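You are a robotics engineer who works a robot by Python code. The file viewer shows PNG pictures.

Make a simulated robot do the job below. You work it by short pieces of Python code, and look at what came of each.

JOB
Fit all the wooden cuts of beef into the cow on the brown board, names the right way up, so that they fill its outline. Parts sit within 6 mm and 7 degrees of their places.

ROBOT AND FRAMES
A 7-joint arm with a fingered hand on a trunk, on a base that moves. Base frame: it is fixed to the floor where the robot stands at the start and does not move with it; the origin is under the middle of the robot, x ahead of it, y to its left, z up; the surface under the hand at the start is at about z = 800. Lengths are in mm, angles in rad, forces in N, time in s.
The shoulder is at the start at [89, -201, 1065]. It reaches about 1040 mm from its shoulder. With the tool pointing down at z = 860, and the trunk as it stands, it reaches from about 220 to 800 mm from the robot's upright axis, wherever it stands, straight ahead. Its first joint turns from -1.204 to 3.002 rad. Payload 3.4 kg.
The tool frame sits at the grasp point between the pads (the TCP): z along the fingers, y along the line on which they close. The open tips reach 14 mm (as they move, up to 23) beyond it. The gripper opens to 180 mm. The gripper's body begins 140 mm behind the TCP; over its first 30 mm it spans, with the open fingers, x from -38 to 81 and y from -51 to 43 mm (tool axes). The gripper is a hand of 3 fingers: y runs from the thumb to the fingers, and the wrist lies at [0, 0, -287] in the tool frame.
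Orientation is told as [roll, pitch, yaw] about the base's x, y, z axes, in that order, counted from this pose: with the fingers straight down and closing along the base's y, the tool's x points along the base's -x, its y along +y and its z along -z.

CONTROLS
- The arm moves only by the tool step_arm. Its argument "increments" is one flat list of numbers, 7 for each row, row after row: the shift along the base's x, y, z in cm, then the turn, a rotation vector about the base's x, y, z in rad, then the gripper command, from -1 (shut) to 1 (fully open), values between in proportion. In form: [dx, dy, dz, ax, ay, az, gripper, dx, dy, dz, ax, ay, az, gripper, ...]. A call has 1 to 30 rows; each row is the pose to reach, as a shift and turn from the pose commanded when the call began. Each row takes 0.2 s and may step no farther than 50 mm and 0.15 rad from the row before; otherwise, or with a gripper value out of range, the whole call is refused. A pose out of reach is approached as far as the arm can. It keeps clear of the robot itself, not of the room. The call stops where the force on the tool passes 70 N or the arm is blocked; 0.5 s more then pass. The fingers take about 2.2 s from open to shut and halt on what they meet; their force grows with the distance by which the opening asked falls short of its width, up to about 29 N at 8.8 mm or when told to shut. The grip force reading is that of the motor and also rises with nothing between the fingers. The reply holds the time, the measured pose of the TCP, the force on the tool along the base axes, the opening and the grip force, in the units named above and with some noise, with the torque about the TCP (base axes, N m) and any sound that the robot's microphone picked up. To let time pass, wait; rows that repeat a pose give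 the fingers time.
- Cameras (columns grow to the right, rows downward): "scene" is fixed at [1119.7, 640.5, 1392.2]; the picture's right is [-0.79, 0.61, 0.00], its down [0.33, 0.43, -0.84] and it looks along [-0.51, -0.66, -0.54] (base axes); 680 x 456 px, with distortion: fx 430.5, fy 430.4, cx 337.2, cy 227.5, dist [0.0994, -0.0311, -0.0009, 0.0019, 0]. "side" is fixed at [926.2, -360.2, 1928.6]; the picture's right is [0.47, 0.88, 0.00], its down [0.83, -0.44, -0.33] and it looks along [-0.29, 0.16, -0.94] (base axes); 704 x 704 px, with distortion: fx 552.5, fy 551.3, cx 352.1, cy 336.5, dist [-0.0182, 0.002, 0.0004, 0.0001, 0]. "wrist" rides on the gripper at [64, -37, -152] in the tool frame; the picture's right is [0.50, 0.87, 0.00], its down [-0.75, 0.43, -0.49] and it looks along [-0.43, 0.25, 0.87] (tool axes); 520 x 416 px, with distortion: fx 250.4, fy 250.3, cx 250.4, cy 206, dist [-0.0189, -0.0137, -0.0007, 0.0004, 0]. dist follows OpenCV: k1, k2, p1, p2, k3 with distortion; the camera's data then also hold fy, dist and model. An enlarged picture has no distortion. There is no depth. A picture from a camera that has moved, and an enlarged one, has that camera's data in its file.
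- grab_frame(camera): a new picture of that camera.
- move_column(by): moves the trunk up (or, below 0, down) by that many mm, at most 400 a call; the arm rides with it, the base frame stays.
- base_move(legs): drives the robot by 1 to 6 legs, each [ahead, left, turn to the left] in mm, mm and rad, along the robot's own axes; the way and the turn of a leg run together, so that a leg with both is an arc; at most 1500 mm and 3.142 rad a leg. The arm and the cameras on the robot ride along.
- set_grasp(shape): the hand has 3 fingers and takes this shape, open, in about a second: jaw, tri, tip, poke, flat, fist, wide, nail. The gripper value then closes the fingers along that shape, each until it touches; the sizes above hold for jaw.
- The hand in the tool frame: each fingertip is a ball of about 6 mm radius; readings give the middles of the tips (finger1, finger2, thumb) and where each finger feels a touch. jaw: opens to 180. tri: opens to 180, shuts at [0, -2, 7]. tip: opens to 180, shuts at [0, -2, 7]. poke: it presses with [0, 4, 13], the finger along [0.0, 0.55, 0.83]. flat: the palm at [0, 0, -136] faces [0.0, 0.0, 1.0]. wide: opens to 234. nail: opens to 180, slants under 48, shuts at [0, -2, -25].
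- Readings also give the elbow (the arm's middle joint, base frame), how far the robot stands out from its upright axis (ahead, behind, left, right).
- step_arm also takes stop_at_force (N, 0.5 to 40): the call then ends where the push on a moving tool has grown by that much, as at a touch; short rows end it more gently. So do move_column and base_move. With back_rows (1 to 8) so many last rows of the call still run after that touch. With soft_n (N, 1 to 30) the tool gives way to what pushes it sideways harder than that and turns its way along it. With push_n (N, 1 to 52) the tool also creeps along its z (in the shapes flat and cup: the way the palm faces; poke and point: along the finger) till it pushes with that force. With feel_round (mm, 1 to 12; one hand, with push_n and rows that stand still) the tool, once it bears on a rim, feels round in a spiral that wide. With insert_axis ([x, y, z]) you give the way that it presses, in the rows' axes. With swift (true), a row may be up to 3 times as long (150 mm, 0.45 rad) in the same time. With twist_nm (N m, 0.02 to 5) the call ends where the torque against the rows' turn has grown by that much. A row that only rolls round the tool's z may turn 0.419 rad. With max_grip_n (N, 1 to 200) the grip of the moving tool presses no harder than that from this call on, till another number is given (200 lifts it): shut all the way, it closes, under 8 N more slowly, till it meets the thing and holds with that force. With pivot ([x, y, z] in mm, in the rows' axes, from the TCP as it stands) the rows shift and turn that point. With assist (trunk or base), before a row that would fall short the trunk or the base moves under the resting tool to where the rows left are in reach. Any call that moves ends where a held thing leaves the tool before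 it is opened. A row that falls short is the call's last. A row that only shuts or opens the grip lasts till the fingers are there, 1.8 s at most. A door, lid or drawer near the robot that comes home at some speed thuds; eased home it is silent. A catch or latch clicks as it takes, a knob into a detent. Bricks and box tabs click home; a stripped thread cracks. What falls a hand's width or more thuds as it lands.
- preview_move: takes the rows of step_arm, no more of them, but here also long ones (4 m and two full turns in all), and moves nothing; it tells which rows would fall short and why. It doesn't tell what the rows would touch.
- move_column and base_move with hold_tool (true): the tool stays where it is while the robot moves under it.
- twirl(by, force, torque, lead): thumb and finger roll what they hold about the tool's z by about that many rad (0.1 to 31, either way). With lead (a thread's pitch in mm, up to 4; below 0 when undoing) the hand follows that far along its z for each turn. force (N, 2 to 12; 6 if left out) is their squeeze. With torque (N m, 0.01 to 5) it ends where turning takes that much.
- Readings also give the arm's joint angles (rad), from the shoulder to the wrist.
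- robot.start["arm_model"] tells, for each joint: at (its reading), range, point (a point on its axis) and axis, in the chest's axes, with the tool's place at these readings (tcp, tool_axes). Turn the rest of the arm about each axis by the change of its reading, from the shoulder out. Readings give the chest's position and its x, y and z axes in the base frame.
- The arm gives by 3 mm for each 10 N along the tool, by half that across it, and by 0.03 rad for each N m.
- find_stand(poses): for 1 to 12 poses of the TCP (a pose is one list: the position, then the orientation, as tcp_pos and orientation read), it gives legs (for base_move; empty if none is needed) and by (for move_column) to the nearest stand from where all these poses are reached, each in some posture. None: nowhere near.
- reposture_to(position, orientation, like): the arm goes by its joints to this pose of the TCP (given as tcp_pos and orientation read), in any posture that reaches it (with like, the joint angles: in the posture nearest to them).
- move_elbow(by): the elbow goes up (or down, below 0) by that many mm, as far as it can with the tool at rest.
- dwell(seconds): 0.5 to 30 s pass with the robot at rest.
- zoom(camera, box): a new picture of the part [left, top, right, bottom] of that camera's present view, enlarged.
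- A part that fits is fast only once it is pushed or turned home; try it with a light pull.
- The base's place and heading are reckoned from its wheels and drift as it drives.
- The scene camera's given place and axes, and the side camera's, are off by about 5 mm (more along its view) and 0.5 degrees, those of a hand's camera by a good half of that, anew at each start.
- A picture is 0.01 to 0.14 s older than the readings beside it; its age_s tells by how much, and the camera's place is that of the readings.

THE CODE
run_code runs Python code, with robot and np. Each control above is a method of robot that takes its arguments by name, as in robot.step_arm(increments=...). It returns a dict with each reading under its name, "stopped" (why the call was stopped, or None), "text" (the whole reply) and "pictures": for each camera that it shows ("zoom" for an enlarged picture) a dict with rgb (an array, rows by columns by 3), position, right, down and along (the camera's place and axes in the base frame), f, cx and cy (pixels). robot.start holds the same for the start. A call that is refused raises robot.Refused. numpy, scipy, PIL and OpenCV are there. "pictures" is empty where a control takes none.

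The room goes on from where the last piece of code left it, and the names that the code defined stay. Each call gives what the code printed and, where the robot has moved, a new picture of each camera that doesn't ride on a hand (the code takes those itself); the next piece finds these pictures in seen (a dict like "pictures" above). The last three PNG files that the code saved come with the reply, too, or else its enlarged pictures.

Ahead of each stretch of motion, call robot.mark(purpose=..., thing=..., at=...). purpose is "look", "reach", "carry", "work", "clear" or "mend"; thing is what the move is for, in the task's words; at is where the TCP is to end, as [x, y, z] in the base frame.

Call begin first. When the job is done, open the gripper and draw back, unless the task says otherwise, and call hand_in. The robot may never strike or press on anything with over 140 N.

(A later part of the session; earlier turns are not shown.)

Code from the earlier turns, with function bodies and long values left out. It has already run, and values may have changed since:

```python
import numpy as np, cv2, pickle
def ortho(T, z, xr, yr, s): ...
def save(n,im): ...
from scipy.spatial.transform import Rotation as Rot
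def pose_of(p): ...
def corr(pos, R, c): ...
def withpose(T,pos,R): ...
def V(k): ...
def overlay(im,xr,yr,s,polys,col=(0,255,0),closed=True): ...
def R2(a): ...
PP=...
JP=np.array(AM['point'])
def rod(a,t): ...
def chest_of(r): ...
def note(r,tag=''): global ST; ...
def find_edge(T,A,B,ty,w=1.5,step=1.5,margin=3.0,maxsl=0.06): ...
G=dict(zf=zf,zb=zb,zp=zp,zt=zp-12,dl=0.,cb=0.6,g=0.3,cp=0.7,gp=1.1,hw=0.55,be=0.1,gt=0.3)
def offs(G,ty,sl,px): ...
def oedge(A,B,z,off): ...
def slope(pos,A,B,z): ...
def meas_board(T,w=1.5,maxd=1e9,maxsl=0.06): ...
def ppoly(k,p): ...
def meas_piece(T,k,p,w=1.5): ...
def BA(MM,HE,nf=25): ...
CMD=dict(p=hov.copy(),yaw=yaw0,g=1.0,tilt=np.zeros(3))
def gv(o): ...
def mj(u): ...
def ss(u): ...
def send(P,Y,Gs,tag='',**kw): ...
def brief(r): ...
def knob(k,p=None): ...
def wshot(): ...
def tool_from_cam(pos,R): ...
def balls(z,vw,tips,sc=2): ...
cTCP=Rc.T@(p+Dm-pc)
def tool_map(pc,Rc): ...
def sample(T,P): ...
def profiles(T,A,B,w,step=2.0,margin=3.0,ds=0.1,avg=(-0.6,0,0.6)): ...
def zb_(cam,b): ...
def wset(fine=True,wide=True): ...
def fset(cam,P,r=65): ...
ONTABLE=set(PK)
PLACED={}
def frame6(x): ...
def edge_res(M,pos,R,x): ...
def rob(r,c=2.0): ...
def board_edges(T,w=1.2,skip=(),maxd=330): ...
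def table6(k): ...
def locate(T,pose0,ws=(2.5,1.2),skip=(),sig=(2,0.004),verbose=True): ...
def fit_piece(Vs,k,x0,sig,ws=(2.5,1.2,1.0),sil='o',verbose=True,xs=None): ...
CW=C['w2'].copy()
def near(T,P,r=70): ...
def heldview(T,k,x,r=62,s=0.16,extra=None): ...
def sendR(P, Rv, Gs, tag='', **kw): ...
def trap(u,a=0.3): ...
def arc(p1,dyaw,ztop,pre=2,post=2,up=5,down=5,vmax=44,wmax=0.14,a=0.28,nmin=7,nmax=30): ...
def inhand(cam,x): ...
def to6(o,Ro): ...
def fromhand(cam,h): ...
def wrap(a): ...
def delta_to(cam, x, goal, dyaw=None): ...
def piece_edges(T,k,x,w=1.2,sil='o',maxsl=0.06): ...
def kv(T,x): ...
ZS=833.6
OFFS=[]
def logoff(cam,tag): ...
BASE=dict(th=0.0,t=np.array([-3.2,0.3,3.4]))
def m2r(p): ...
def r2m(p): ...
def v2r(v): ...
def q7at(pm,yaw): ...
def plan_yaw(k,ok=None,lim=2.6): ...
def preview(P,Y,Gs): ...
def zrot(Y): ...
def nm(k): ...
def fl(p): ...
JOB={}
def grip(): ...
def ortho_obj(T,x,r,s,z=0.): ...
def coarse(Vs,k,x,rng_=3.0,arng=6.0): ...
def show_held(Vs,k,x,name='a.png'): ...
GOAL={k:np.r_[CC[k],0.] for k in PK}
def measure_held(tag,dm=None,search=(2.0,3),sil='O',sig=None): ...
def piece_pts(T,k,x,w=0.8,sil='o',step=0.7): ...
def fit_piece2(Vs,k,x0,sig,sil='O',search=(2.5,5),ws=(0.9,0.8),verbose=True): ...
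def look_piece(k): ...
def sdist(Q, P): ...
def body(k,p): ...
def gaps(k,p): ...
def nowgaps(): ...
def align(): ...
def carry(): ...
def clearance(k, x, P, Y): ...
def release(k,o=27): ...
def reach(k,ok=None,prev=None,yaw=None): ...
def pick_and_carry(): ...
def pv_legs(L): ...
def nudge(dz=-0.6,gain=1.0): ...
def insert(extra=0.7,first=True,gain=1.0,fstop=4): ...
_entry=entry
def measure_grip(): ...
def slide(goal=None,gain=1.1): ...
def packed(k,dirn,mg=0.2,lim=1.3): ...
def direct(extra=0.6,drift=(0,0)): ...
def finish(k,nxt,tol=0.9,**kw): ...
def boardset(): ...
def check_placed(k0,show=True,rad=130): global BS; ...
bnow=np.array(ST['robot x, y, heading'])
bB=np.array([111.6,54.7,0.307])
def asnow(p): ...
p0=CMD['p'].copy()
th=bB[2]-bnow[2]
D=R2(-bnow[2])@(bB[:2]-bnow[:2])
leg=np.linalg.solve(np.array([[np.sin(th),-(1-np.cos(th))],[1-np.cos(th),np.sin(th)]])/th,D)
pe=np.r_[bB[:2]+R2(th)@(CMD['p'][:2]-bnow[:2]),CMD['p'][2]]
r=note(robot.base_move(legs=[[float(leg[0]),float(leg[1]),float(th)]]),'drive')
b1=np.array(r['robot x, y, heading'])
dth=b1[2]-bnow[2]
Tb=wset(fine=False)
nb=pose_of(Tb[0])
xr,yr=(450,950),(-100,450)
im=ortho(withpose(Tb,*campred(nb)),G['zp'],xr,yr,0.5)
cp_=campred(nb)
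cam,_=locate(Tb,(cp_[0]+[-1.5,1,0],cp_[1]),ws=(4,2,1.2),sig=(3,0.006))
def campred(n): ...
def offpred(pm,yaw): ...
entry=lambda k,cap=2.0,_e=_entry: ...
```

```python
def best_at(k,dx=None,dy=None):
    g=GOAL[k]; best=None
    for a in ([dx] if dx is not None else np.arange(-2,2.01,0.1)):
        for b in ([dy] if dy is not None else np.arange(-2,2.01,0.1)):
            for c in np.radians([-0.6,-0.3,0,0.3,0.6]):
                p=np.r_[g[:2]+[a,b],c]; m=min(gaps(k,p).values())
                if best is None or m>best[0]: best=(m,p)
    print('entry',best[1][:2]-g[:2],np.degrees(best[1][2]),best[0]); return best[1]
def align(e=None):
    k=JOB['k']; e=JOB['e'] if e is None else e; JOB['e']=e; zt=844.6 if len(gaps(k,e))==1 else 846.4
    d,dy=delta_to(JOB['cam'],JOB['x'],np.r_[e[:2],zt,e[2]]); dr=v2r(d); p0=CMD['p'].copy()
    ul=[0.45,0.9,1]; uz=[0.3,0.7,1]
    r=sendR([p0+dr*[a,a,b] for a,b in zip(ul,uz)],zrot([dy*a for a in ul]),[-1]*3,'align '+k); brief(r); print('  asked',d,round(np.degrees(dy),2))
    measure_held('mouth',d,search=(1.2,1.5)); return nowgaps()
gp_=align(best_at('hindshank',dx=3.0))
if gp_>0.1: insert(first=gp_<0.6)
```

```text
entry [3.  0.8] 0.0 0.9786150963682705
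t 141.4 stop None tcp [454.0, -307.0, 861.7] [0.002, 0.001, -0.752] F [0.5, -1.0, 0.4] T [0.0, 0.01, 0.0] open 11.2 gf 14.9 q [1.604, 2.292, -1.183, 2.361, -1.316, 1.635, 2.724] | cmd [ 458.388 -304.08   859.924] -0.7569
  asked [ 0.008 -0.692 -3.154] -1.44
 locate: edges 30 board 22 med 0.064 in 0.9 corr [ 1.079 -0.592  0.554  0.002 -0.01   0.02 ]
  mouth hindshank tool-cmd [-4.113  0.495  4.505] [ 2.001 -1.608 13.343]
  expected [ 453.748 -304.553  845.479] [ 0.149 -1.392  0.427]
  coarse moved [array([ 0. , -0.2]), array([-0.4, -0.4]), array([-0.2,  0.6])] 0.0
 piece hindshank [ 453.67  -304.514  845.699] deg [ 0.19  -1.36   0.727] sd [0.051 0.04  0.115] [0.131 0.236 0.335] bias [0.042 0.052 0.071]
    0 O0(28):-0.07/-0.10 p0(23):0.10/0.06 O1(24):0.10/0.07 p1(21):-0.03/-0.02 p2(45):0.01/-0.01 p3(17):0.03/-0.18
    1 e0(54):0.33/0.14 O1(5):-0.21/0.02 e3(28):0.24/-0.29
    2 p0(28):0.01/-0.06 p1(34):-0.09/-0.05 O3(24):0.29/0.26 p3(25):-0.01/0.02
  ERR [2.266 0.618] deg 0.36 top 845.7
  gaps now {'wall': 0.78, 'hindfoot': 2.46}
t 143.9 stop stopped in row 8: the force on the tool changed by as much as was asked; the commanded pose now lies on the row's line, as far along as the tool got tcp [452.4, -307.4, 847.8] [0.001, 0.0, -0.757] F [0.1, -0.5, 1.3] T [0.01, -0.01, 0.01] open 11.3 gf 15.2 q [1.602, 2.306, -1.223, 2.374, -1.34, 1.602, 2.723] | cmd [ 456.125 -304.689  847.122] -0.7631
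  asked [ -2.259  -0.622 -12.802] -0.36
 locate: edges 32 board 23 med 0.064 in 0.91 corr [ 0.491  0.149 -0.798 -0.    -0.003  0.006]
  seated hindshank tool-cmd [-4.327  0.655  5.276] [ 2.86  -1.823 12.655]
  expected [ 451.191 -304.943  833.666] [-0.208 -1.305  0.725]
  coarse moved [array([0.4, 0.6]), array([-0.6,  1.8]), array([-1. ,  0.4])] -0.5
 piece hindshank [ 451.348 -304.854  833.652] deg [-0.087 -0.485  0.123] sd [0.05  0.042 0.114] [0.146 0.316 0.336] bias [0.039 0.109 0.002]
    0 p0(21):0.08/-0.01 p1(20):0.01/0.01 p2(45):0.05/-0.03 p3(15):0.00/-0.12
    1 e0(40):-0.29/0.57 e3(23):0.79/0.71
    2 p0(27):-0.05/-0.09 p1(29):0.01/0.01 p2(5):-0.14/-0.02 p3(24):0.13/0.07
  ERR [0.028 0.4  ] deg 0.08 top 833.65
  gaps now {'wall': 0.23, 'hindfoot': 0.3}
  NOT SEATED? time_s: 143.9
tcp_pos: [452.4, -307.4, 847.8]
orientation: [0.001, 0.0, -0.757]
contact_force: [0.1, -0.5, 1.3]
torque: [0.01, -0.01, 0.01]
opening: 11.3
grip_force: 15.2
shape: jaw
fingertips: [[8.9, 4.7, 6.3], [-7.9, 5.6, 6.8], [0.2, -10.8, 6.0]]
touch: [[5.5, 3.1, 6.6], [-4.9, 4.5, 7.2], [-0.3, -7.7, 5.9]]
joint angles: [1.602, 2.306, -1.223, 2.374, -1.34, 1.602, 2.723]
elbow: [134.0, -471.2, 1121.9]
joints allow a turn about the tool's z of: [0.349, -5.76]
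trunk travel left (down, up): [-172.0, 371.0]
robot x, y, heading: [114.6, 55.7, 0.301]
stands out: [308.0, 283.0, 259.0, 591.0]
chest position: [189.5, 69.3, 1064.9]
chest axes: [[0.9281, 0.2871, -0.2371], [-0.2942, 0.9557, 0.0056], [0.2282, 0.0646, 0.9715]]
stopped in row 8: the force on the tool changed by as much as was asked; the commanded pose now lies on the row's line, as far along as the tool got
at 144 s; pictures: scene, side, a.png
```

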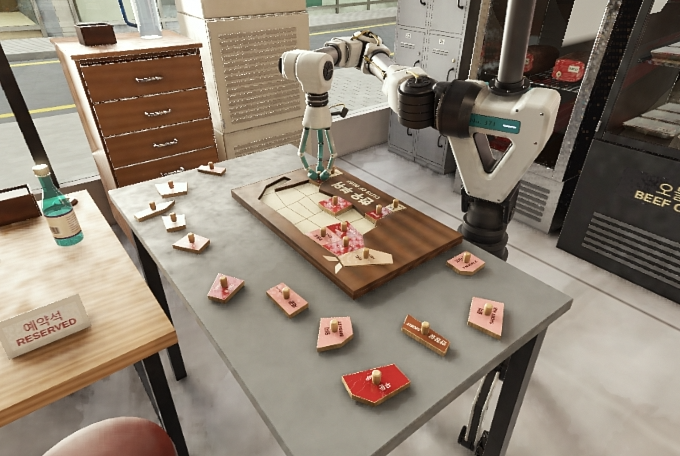

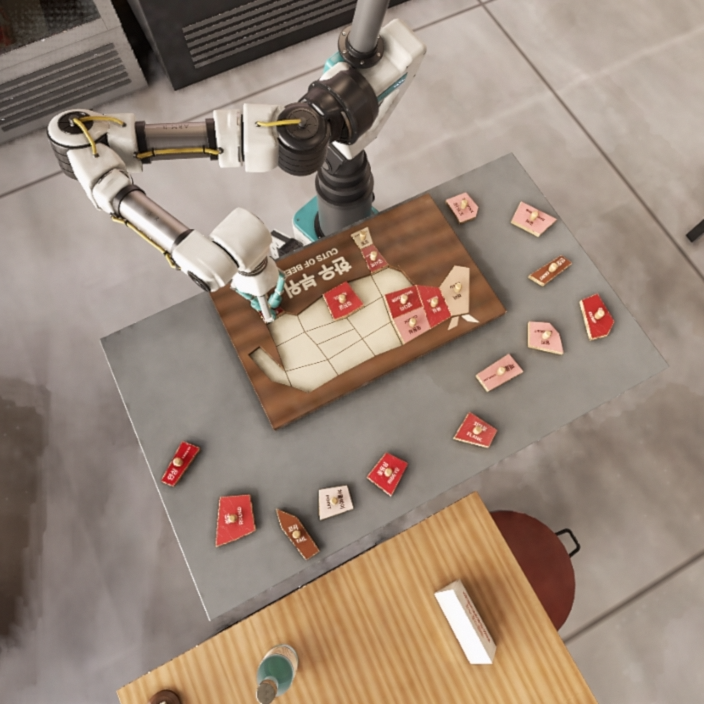

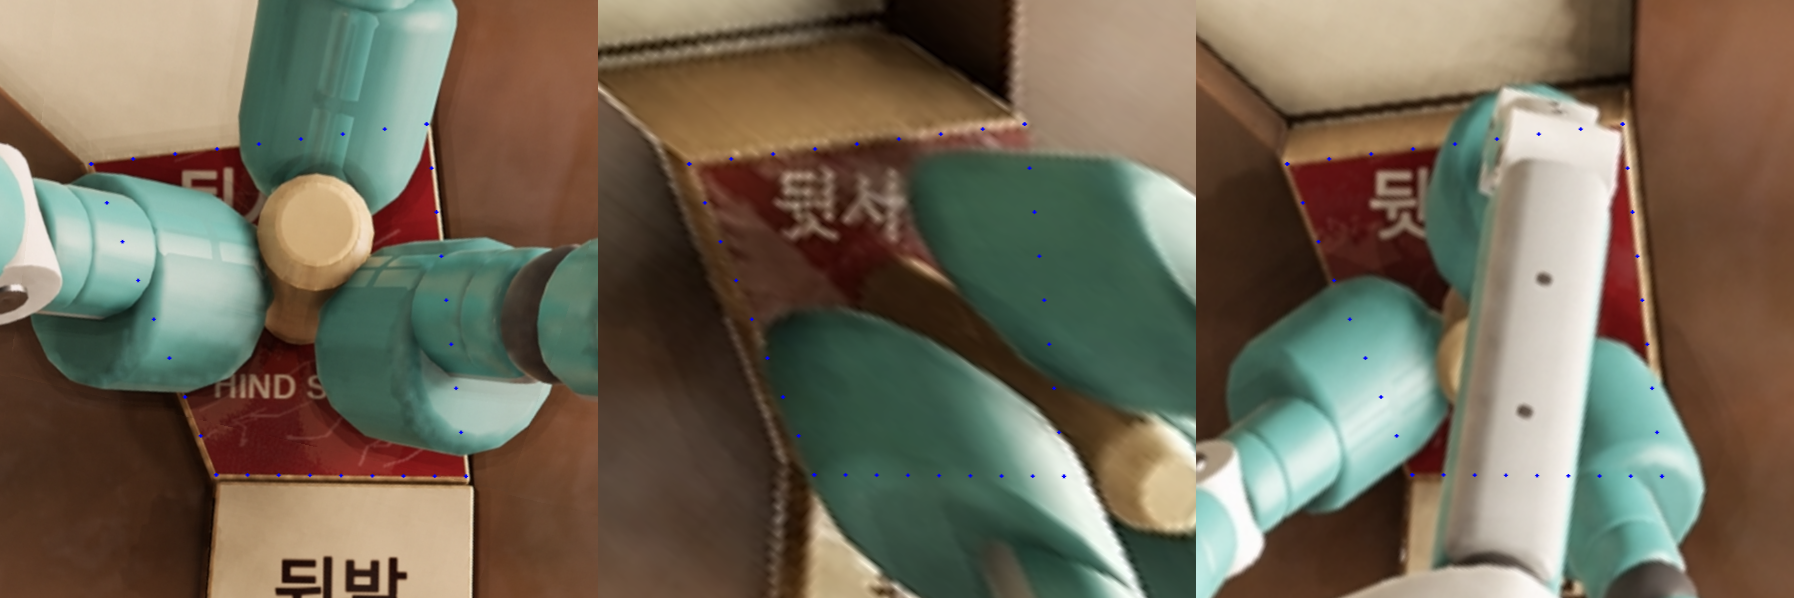

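```python
x=JOB['x']; PLACED['hindshank']=np.r_[x[:2],ZS,x[3],0,0]
def shoulder_xy():
    ch=chest_of(ST); return (ch[0]+ch[1]@JP[1])[:2]
def arc(p1,dyaw,ztop,pre=2,post=2,up=5,down=5,vmax=44,wmax=0.14,a=0.28,nmin=7,nmax=30):
    p0=CMD['p']; sh=shoulder_xy(); A,B=p0[:2],p1[:2]; t=np.linspace(0,1,200)[:,None]
    need=min(262,np.linalg.norm(A-sh)-1,np.linalg.norm(B-sh)-1); nrm_=np.array([-(B-A)[1],(B-A)[0]])/np.linalg.norm(B-A)
    if nrm_@((A+B)/2-sh)<0: nrm_=-nrm_
    for bulge in np.arange(0,400,5):
        Cv=(1-t)**2*A+2*t*(1-t)*((A+B)/2+bulge*nrm_)+t*t*B
        if np.linalg.norm(Cv-sh,axis=1).min()>=need: break
    s=np.r_[0,np.cumsum(np.linalg.norm(np.diff(Cv,axis=0),axis=1))]; L=s[-1]
    nh=int(np.ceil(max(L/vmax,abs(dyaw)/wmax)/(1-a))); nh=max(nh,nmin)
    if nh+pre+post>nmax:
        nh=nmax-pre-post; a=max(0.05,1-max(L/48,abs(dyaw)/0.148)/nh)
    n=nh+pre+post; i=np.arange(1,n+1); h=trap((i-pre)/nh,a)
    z=p0[2]+(ztop-p0[2])*ss(i/up)+(p1[2]-ztop)*ss((i-(n-down))/down)
    P=np.c_[np.interp(h*L,s,Cv[:,0]),np.interp(h*L,s,Cv[:,1]),z]
    return P,h*dyaw
def settle_check(r):
    x=JOB['x']; k=JOB['k']; nowgaps(); JOB['ok']=abs(x[2]-ZS)<1.3 and max(abs(x[4:]))<0.04
    if JOB['ok']: PLACED[k]=np.r_[x[:2],ZS,x[3],0,0]; print('  SEATED')
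    else: print('  NOT SEATED?',r['text'])
def insert(extra=0.5,first=True,gain=1.0,fstop=4.5):
    k=JOB['k']; g=GOAL[k]; x=JOB['x']; p0=CMD['p'].copy(); e=JOB['e']
    d,dy=delta_to(JOB['cam'],x,np.r_[g[:2],ZS-extra,g[2]]); d1,dy1=delta_to(JOB['cam'],x,np.r_[e[:2],x[2],e[2]])
    if not first: d1*=0; dy1=0
    d[:2]+=(gain-1)*d1[:2]; d1*=gain
    if abs(dy)<0.006: dy=dy1=0
    dr=v2r(d); d1=v2r(d1); n=max(4,int(np.ceil(abs(d[2])/1.8)))
    uz=trap(np.arange(1,n+1)/n,0.32); ul=ss((uz-0.3)/0.6)
    P=[p0+np.r_[d1[:2]+(dr-d1)[:2]*a,dr[2]*b] for a,b in zip(ul,uz)]
    r=sendR(P,zrot([dy1+(dy-dy1)*a for a in ul]),[-1]*n,'insert '+k,stop_at_force=fstop); brief(r); print('  asked',d,round(np.degrees(dy),2))
    measure_held('seated',d,search=(1.8,2),sil=None); settle_check(r)
def direct(extra=0.5):
    k=JOB['k']; g=GOAL[k]; x=JOB['x']; p0=CMD['p'].copy(); e=JOB['e']
    d,dy=delta_to(JOB['cam'],x,np.r_[g[:2],ZS-extra,g[2]]); d1,dy1=delta_to(JOB['cam'],x,np.r_[e[:2],x[2],e[2]])
    if nowgaps()>1.4: d1*=0; dy1=0
    dr=v2r(d); d1=v2r(d1); n=8
    uz=trap(np.arange(1,n+1)/n,0.3); u1=ss(uz/0.12); ul=ss((uz-0.45)/0.5)
    P=[p0+np.r_[d1[:2]*c+(dr-d1)[:2]*a,dr[2]*b] for a,b,c in zip(ul,uz,u1)]
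    r=sendR(P,zrot([dy1*c+(dy-dy1)*a for a,c in zip(ul,u1)]),[-1]*n,'insert '+k,stop_at_force=4.5); brief(r); print('  asked',d,round(np.degrees(dy),2))
    measure_held('seated',d,search=(1.8,2),sil=None); settle_check(r)
reach('knuckle',prev='hindshank')
```

```text
plan knuckle yaw 1.06 rot 1.6 q7 2.6 -0.61 q4 2.12 2.27 q2 0.3 2.13 err 0.0 0.0
released 28.7 [0.3, -0.3, 0.5]
t 150.6 stop None tcp [425.9, 203.3, 834.8] [0.002, 0.004, 1.062] F [-1.0, 0.3, -0.5] T [0.03, -0.01, 0.01] open 32.3 gf 0.1 q [1.929, 0.283, -1.511, 2.126, -1.419, 1.59, 2.653] | cmd [429.141 205.287 832.443] 1.06
  hindfoot off [0.65 0.27] -0.48 deg top 833.49 sd 0.19 moved [-0.   0.1] 
  hindshank off [-0.26  0.51] -0.12 deg top 833.57 sd 0.10 moved [-0.2  0.1] 
 locate: edges 9 board 1 med 0.08 in 0.83 corr [-0.438  0.078 -1.617  0.005 -0.    -0.001]
  pre knuckle tool-cmd [-7.952 -2.752  6.543] [-3.803  2.108 10.084]
  piece seen off by [0. 0.]
  centring shift [-0.566  1.487 -1.073]
at 151 s; pictures: scene, side, b.png, a.png
```

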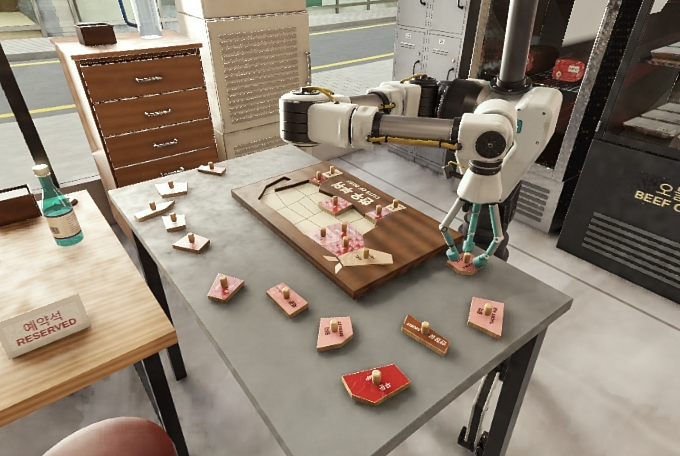

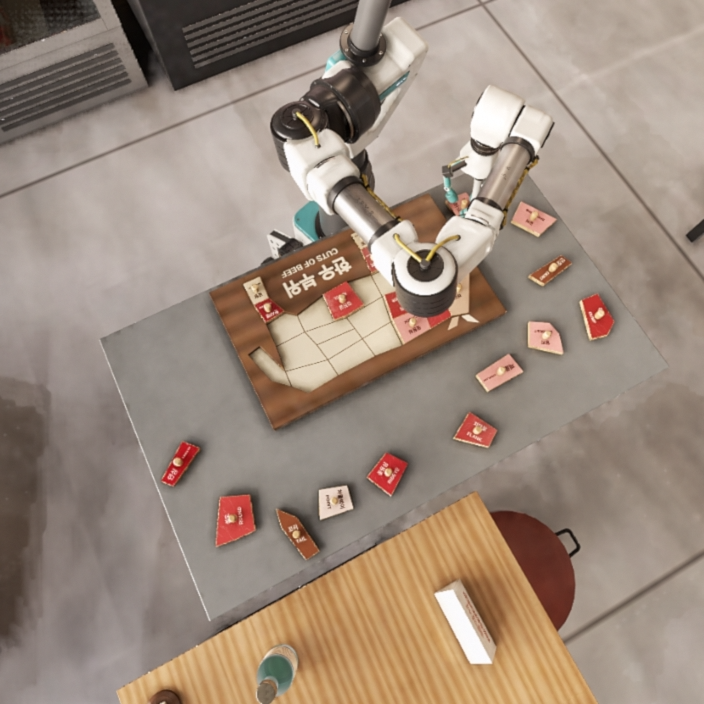

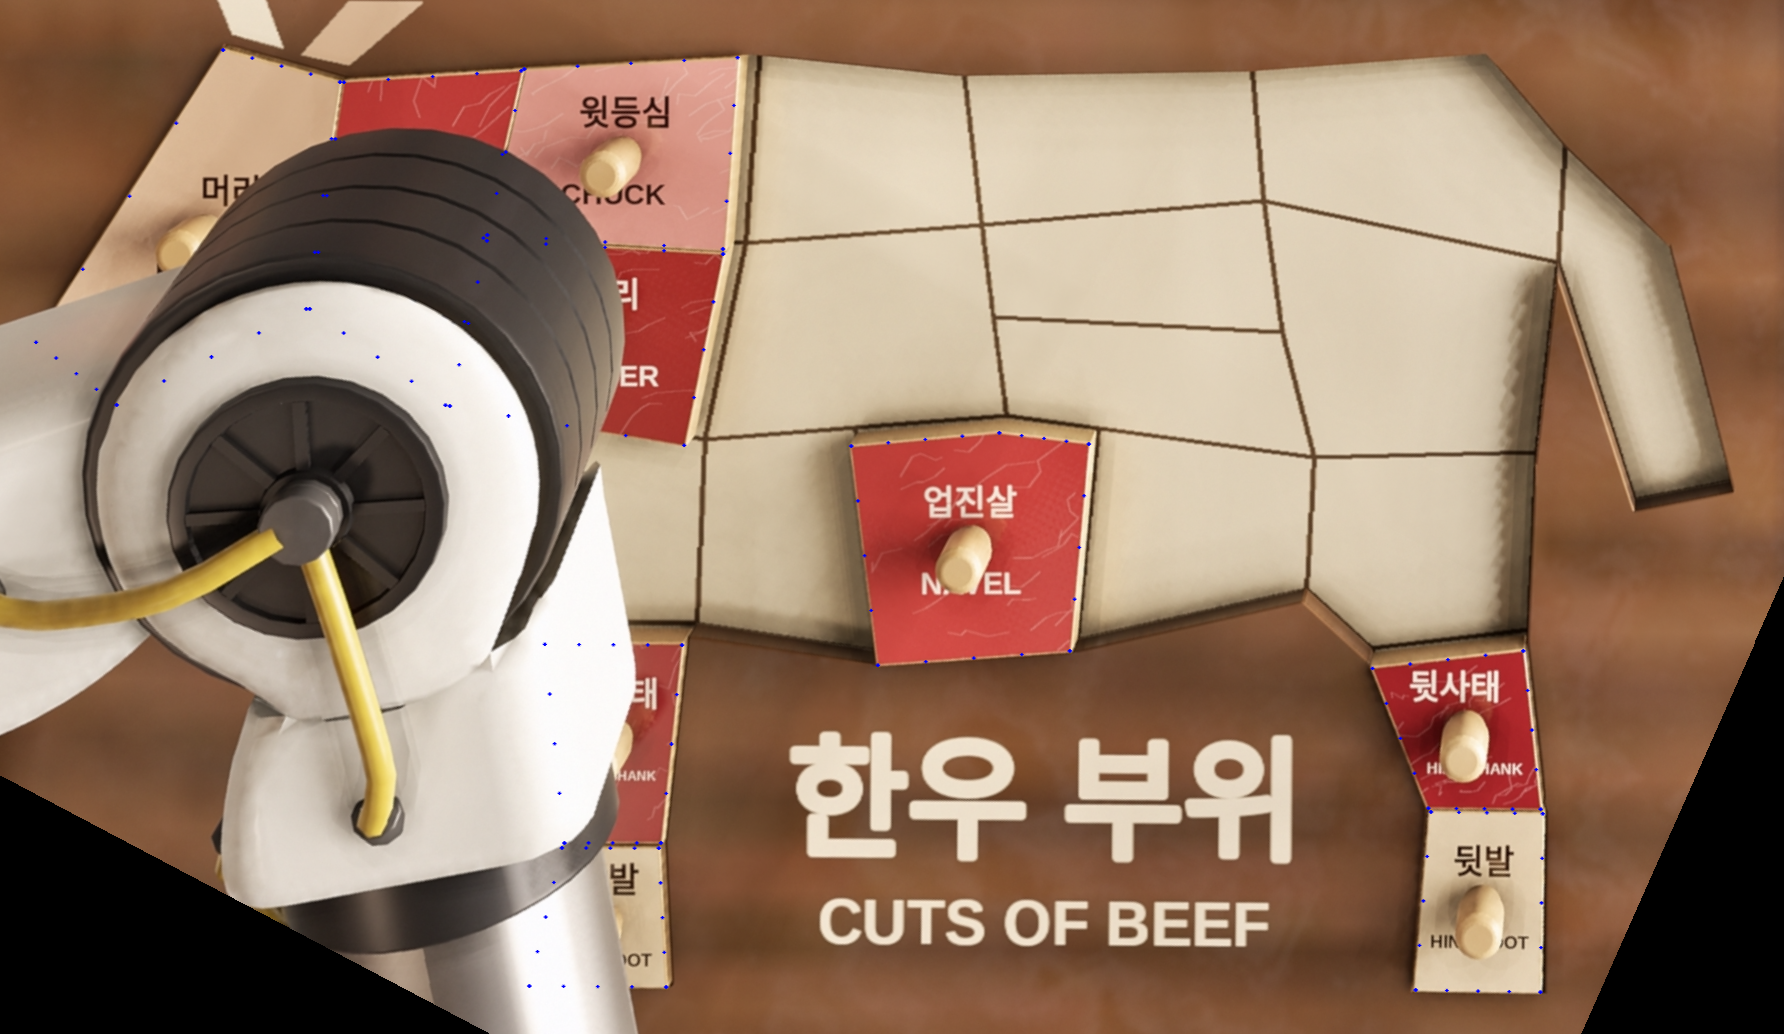

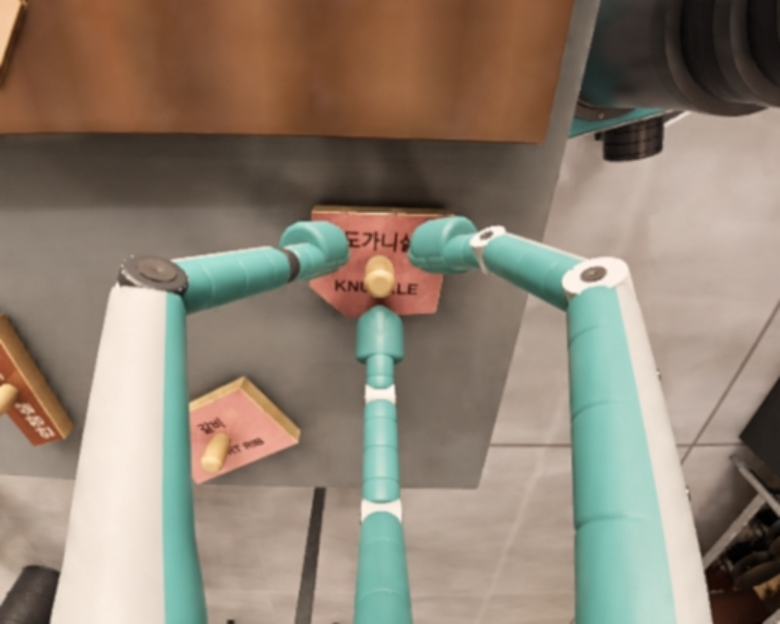

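```python
from scipy.optimize import minimize
def entry(k,cap=2.0,pen=0.022):
    g=GOAL[k]
    def c(v):
        gs=np.array(list(gaps(k,g+[v[0],v[1],v[2]/50]).values())); return -min(gs.min(),cap)+pen*(v[0]**2+v[1]**2)+0.1*v[2]**2
    best=min((minimize(c,s,method='Nelder-Mead',options=dict(xatol=0.02,fatol=0.003,initial_simplex=np.array(s)+np.vstack([np.zeros(3),0.6*np.eye(3)]))) for s in ([0,0,0],[2,2,0],[-2,-2,0],[2,-2,0],[-2,2,0])),key=lambda r:r.fun)
    e=g+[best.x[0],best.x[1],best.x[2]/50]; JOB['e']=e; JOB['room']=min(gaps(k,e).values())
    print('  entry offset',best.x[:2],round(np.degrees(best.x[2]/50),2),{a:round(float(b),2) for a,b in gaps(k,e).items()},'| at goal',{a:round(float(b),2) for a,b in gaps(k,g).items()})
    return e
packed('knuckle',(-1,-1),mg=0.25,lim=1.0)
pick_and_carry()
```

```text
goal knuckle [-0.757 -0.314] 0.0
t 152.3 stop None tcp [426.2, 204.9, 834.3] [0.002, 0.004, 1.062] F [-0.3, 0.2, 0.1] T [0.0, 0.0, -0.02] open 15.3 gf 12.8 q [1.929, 0.281, -1.511, 2.121, -1.421, 1.59, 2.651] | cmd [428.584 206.777 831.37 ] 1.06
  touch [[6.4, 2.8, 5.6], [-5.2, 2.3, 5.9], [0.9, -8.8, 6.0]]
 locate: edges 6 board 1 med 0.049 in 0.92 corr [ 0.375 -0.982 -1.464 -0.002 -0.002 -0.002]
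  grip knuckle tool-cmd [-7.933 -4.012  7.483] [-1.651 -0.497 10.395]
  coarse moved [array([ 0.6, -0.6]), array([ 1.2, -0.1]), array([1.2, 0.5])] -2.0
 piece knuckle [422.634 202.14  816.81 ] deg [-93.695  -0.574   0.334] sd [0.044 0.057 0.104] [0.107 0.193 0.219] bias [ 0.158  0.044 -0.137]
    0 p0(49):0.01/-0.08 O1(34):0.07/0.09 p1(29):-0.00/0.03 O2(22):-0.12/-0.04 O3(24):0.03/0.01 O4(20):0.05/0.00 p4(18):-0.07/-0.02
    1 O0(29):0.08/-0.03 e2(49):-0.21/-0.13 e3(24):-0.06/-0.05 e4(51):0.40/0.56
    2 e0(66):-0.24/-0.32 O1(31):-0.52/-0.36 O2(9):1.17/1.02
  piece in tool [-0.43  -2.013 22.045] turned by -1.95
  entry offset [3.804 1.581] -0.0 {'wall': 2.0, 'hindshank': 4.52} | at goal {'wall': 0.25, 'hindshank': 0.56}
t 157.3 stop None tcp [504.6, -293.1, 868.6] [0.003, 0.001, 2.698] F [0.2, -0.2, -0.2] T [0.03, 0.04, -0.02] open 17.6 gf 15.3 q [1.621, 2.082, -1.155, 2.276, -1.344, 1.703, -0.602] | cmd [ 508.339 -291.201  867.038] 2.6953
 locate: edges 29 board 20 med 0.045 in 0.91 corr [-2.332  1.446 -0.427  0.003 -0.001  0.001]
  hover knuckle tool-cmd [-4.461  1.578  5.364] [-1.614 -0.544  7.332]
  expected [ 504.356 -287.655  850.354] [-0.176 -0.426 -0.532]
  coarse moved [array([0.6, 1.2]), array([ 1.2, -0.2]), array([0.8, 1.4])] 1.0
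 piece knuckle [ 505.404 -286.745  851.367] deg [ 0.83  -0.241 -0.419] sd [0.074 0.04  0.107] [0.104 0.172 0.182] bias [0.125 0.05  0.08 ]
    0 p0(73):0.06/-0.11 O1(18):0.05/0.05 p1(33):0.01/-0.06 O2(24):0.03/-0.04 O3(24):-0.01/-0.03 O4(22):0.04/0.04 p4(18):-0.04/-0.05
    1 e0(63):-0.20/1.05 O1(21):-0.08/0.00 O2(17):0.20/0.31 e4(36):-0.08/-0.18
    2 e0(70):-0.05/-0.14 O2(17):-0.24/0.16 O3(15):0.01/-0.21 O4(19):0.38/0.24
  ERR [4.02  4.909] deg 0.83 top 851.37
  gaps now {'wall': -0.22, 'hindshank': 4.93}
at 157 s; pictures: scene, side, c.png, a.png
```

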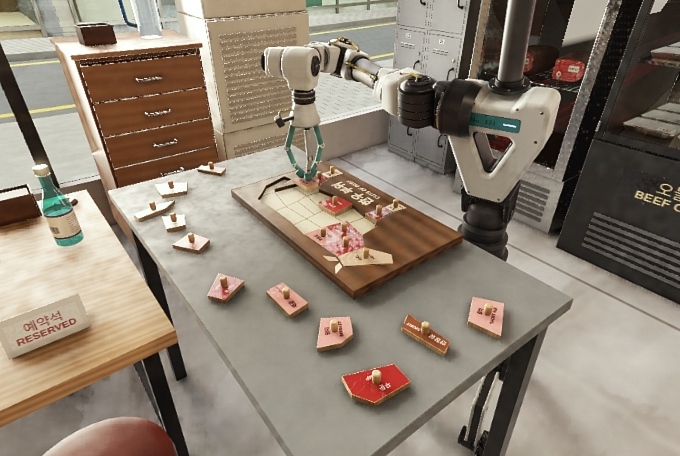

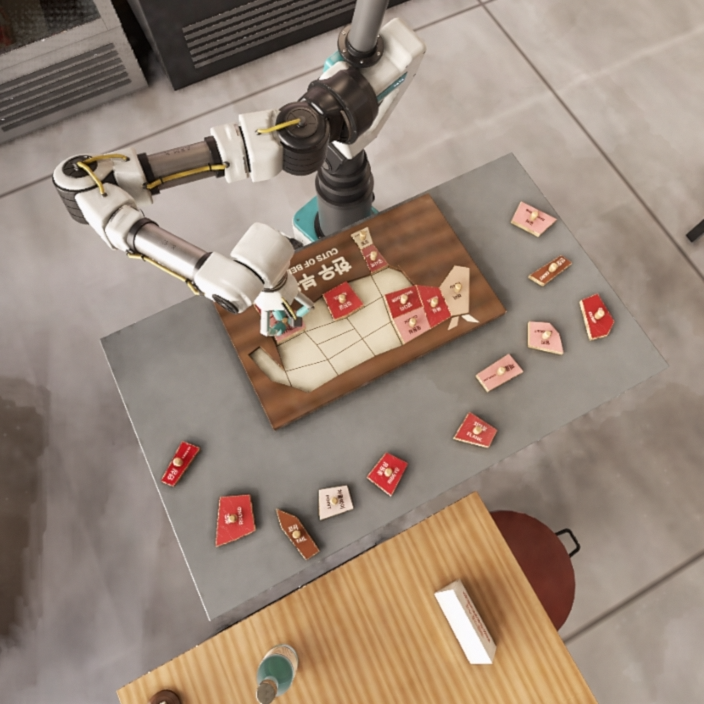

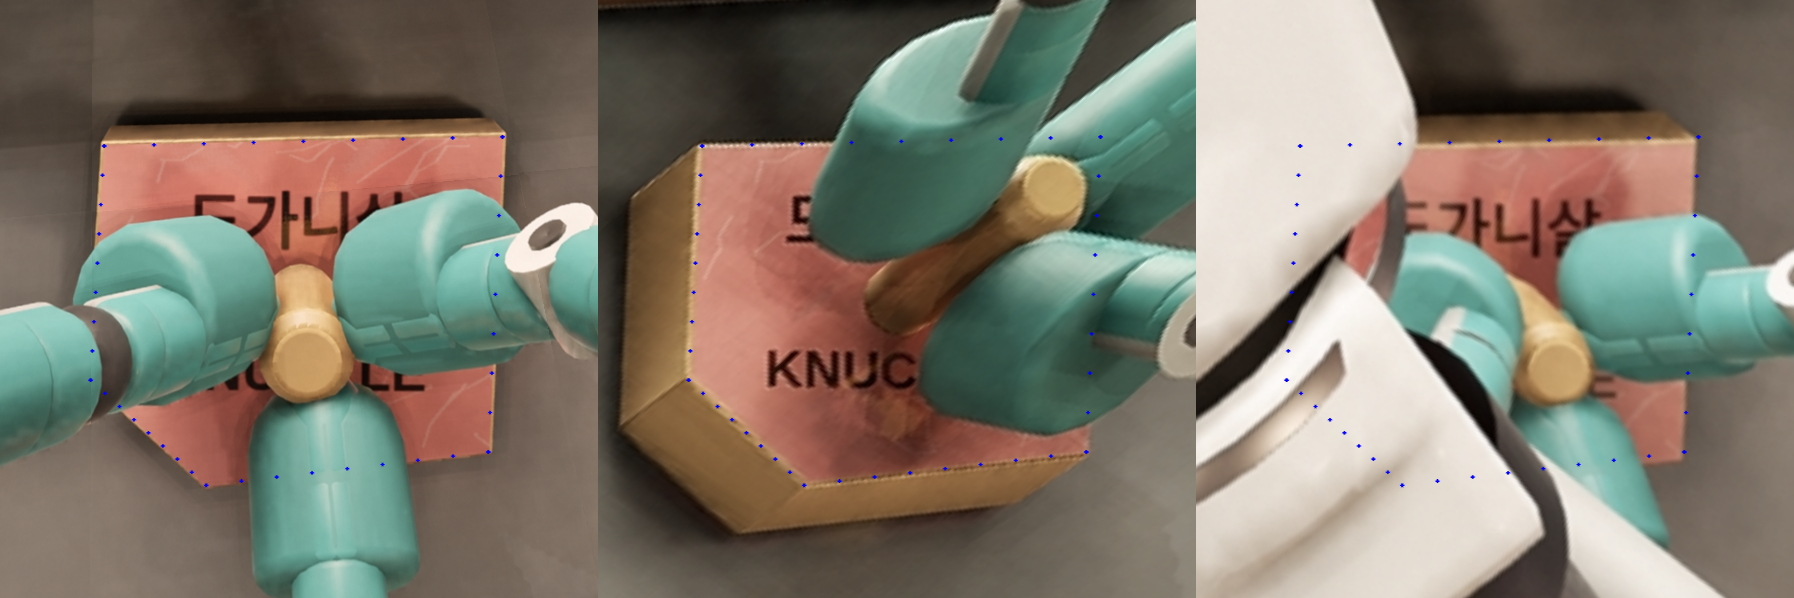

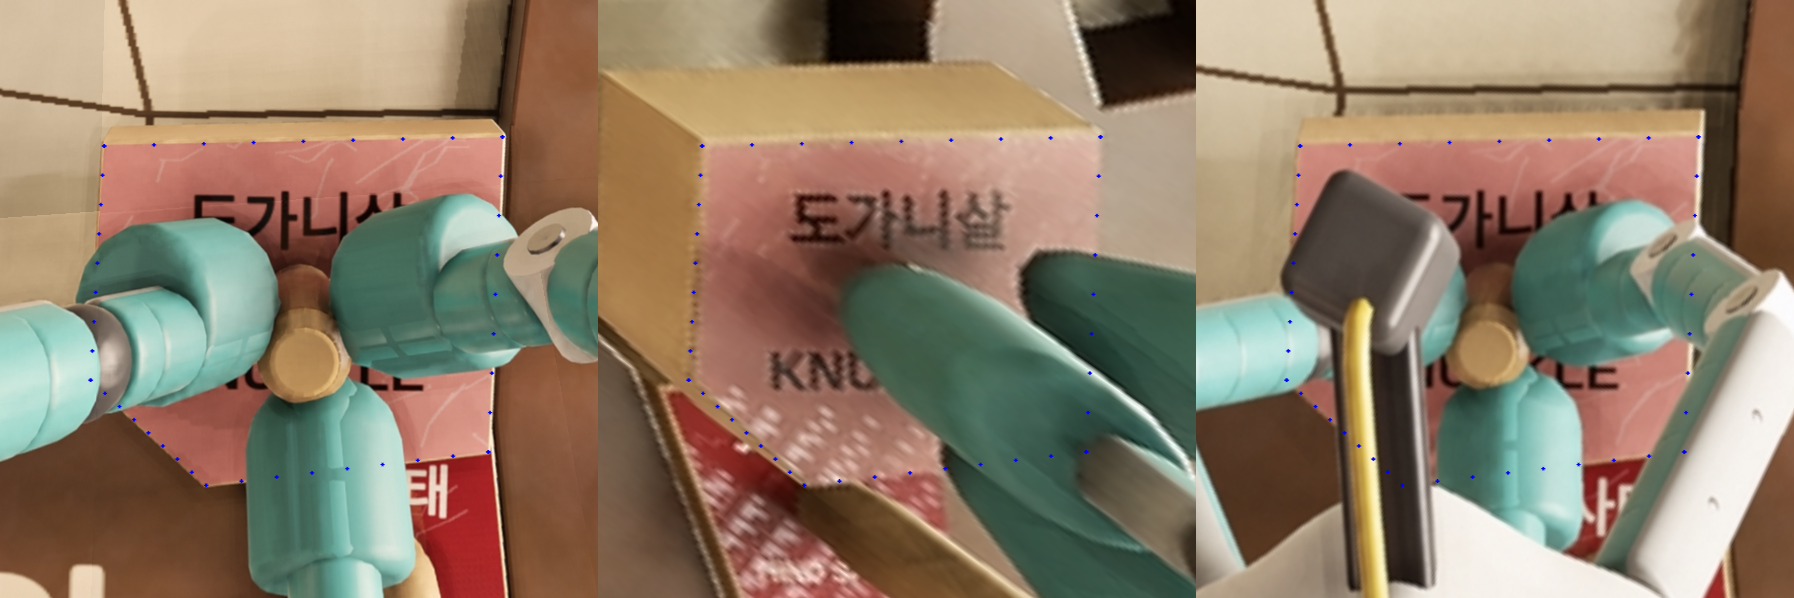

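```python
direct(); finish('knuckle','flank',tol=1.2)
```

```text
gaps now {'wall': -0.22, 'hindshank': 4.93}
t 159.4 stop None tcp [503.4, -299.2, 850.0] [0.0, 0.0, 2.688] F [-0.4, 0.2, 0.3] T [0.07, 0.02, -0.02] open 17.5 gf 14.2 q [1.613, 2.119, -1.213, 2.285, -1.375, 1.649, -0.627] | cmd [ 504.249 -296.062  848.771] 2.6808
  asked [ -4.061  -4.886 -18.267] -0.83
 locate: edges 31 board 19 med 0.068 in 0.85 corr [ 2.156 -0.026 -0.594 -0.001 -0.005  0.007]
  seated knuckle tool-cmd [-4.172  0.196  5.942] [-0.629  0.567 13.185]
  expected [ 501.604 -292.981  833.679] [ 0.337 -0.188 -0.354]
  coarse moved [array([0.2, 1.2]), array([1.8, 1.6]), array([1.2, 1.8])] 0.0
 piece knuckle [ 502.005 -291.79   834.067] deg [ 0.03  -0.072  1.298] sd [0.083 0.064 0.123] [0.152 0.216 0.247] bias [0.063 0.075 0.111]
    0 p0(73):-0.04/-0.12 p1(33):0.04/0.00 p2(19):0.12/-0.16 p3(24):0.09/0.06 p4(13):-0.02/0.20
    1 e0(91):0.93/0.73 e1(24):0.03/0.01 e2(19):0.46/0.27 e3(32):-0.27/-0.37 e4(41):-0.13/0.27
    2 e0(90):0.53/0.48 e1(32):0.29/0.29 e2(21):-0.41/-0.19 e3(23):-0.10/-0.23 e4(25):0.25/0.28
  ERR [ 0.381 -0.112] deg 0.03 top 834.07
  gaps now {'wall': 0.14, 'hindshank': 0.84}
  SEATED
plan flank yaw 2.68 rot -2.18 q7 -0.52 1.86 q4 1.12 2.35 q2 0.82 1.89 err 0.0 0.0
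released 27.0 [-0.1, 0.5, -0.2]
t 165.2 stop None tcp [879.5, -52.5, 835.1] [0.003, -0.003, 2.688] F [0.0, -0.9, 0.9] T [0.03, -0.02, 0.0] open 32.3 gf 0.2 q [1.777, 0.829, -1.319, 1.168, -1.686, 1.773, -0.496] | cmd [883.48  -50.78  832.565] 2.6808
  hindfoot off [0.65 0.26] -0.43 deg top 833.49 sd 0.19 moved [-0. -0.] 
  hindshank off [-0.3   0.53] -0.21 deg top 833.41 sd 0.10 moved [-0.  0.] 
  knuckle off [ 0.78 -0.43] -0.45 deg top 833.46 sd 0.34 moved [ 1. -0.] (kept old)
 locate: edges 11 board 1 med 0.058 in 0.91 corr [-0.897  2.819 -0.764  0.004 -0.     0.002]
  pre flank tool-cmd [-8.107  2.697  7.144] [-1.287  3.262 13.065]
  piece seen off by [-0.279  0.049]
  centring shift [ 1.288 -0.76  -1.797]
at 165 s; pictures: scene, side, c.png, b.png, a.png
```

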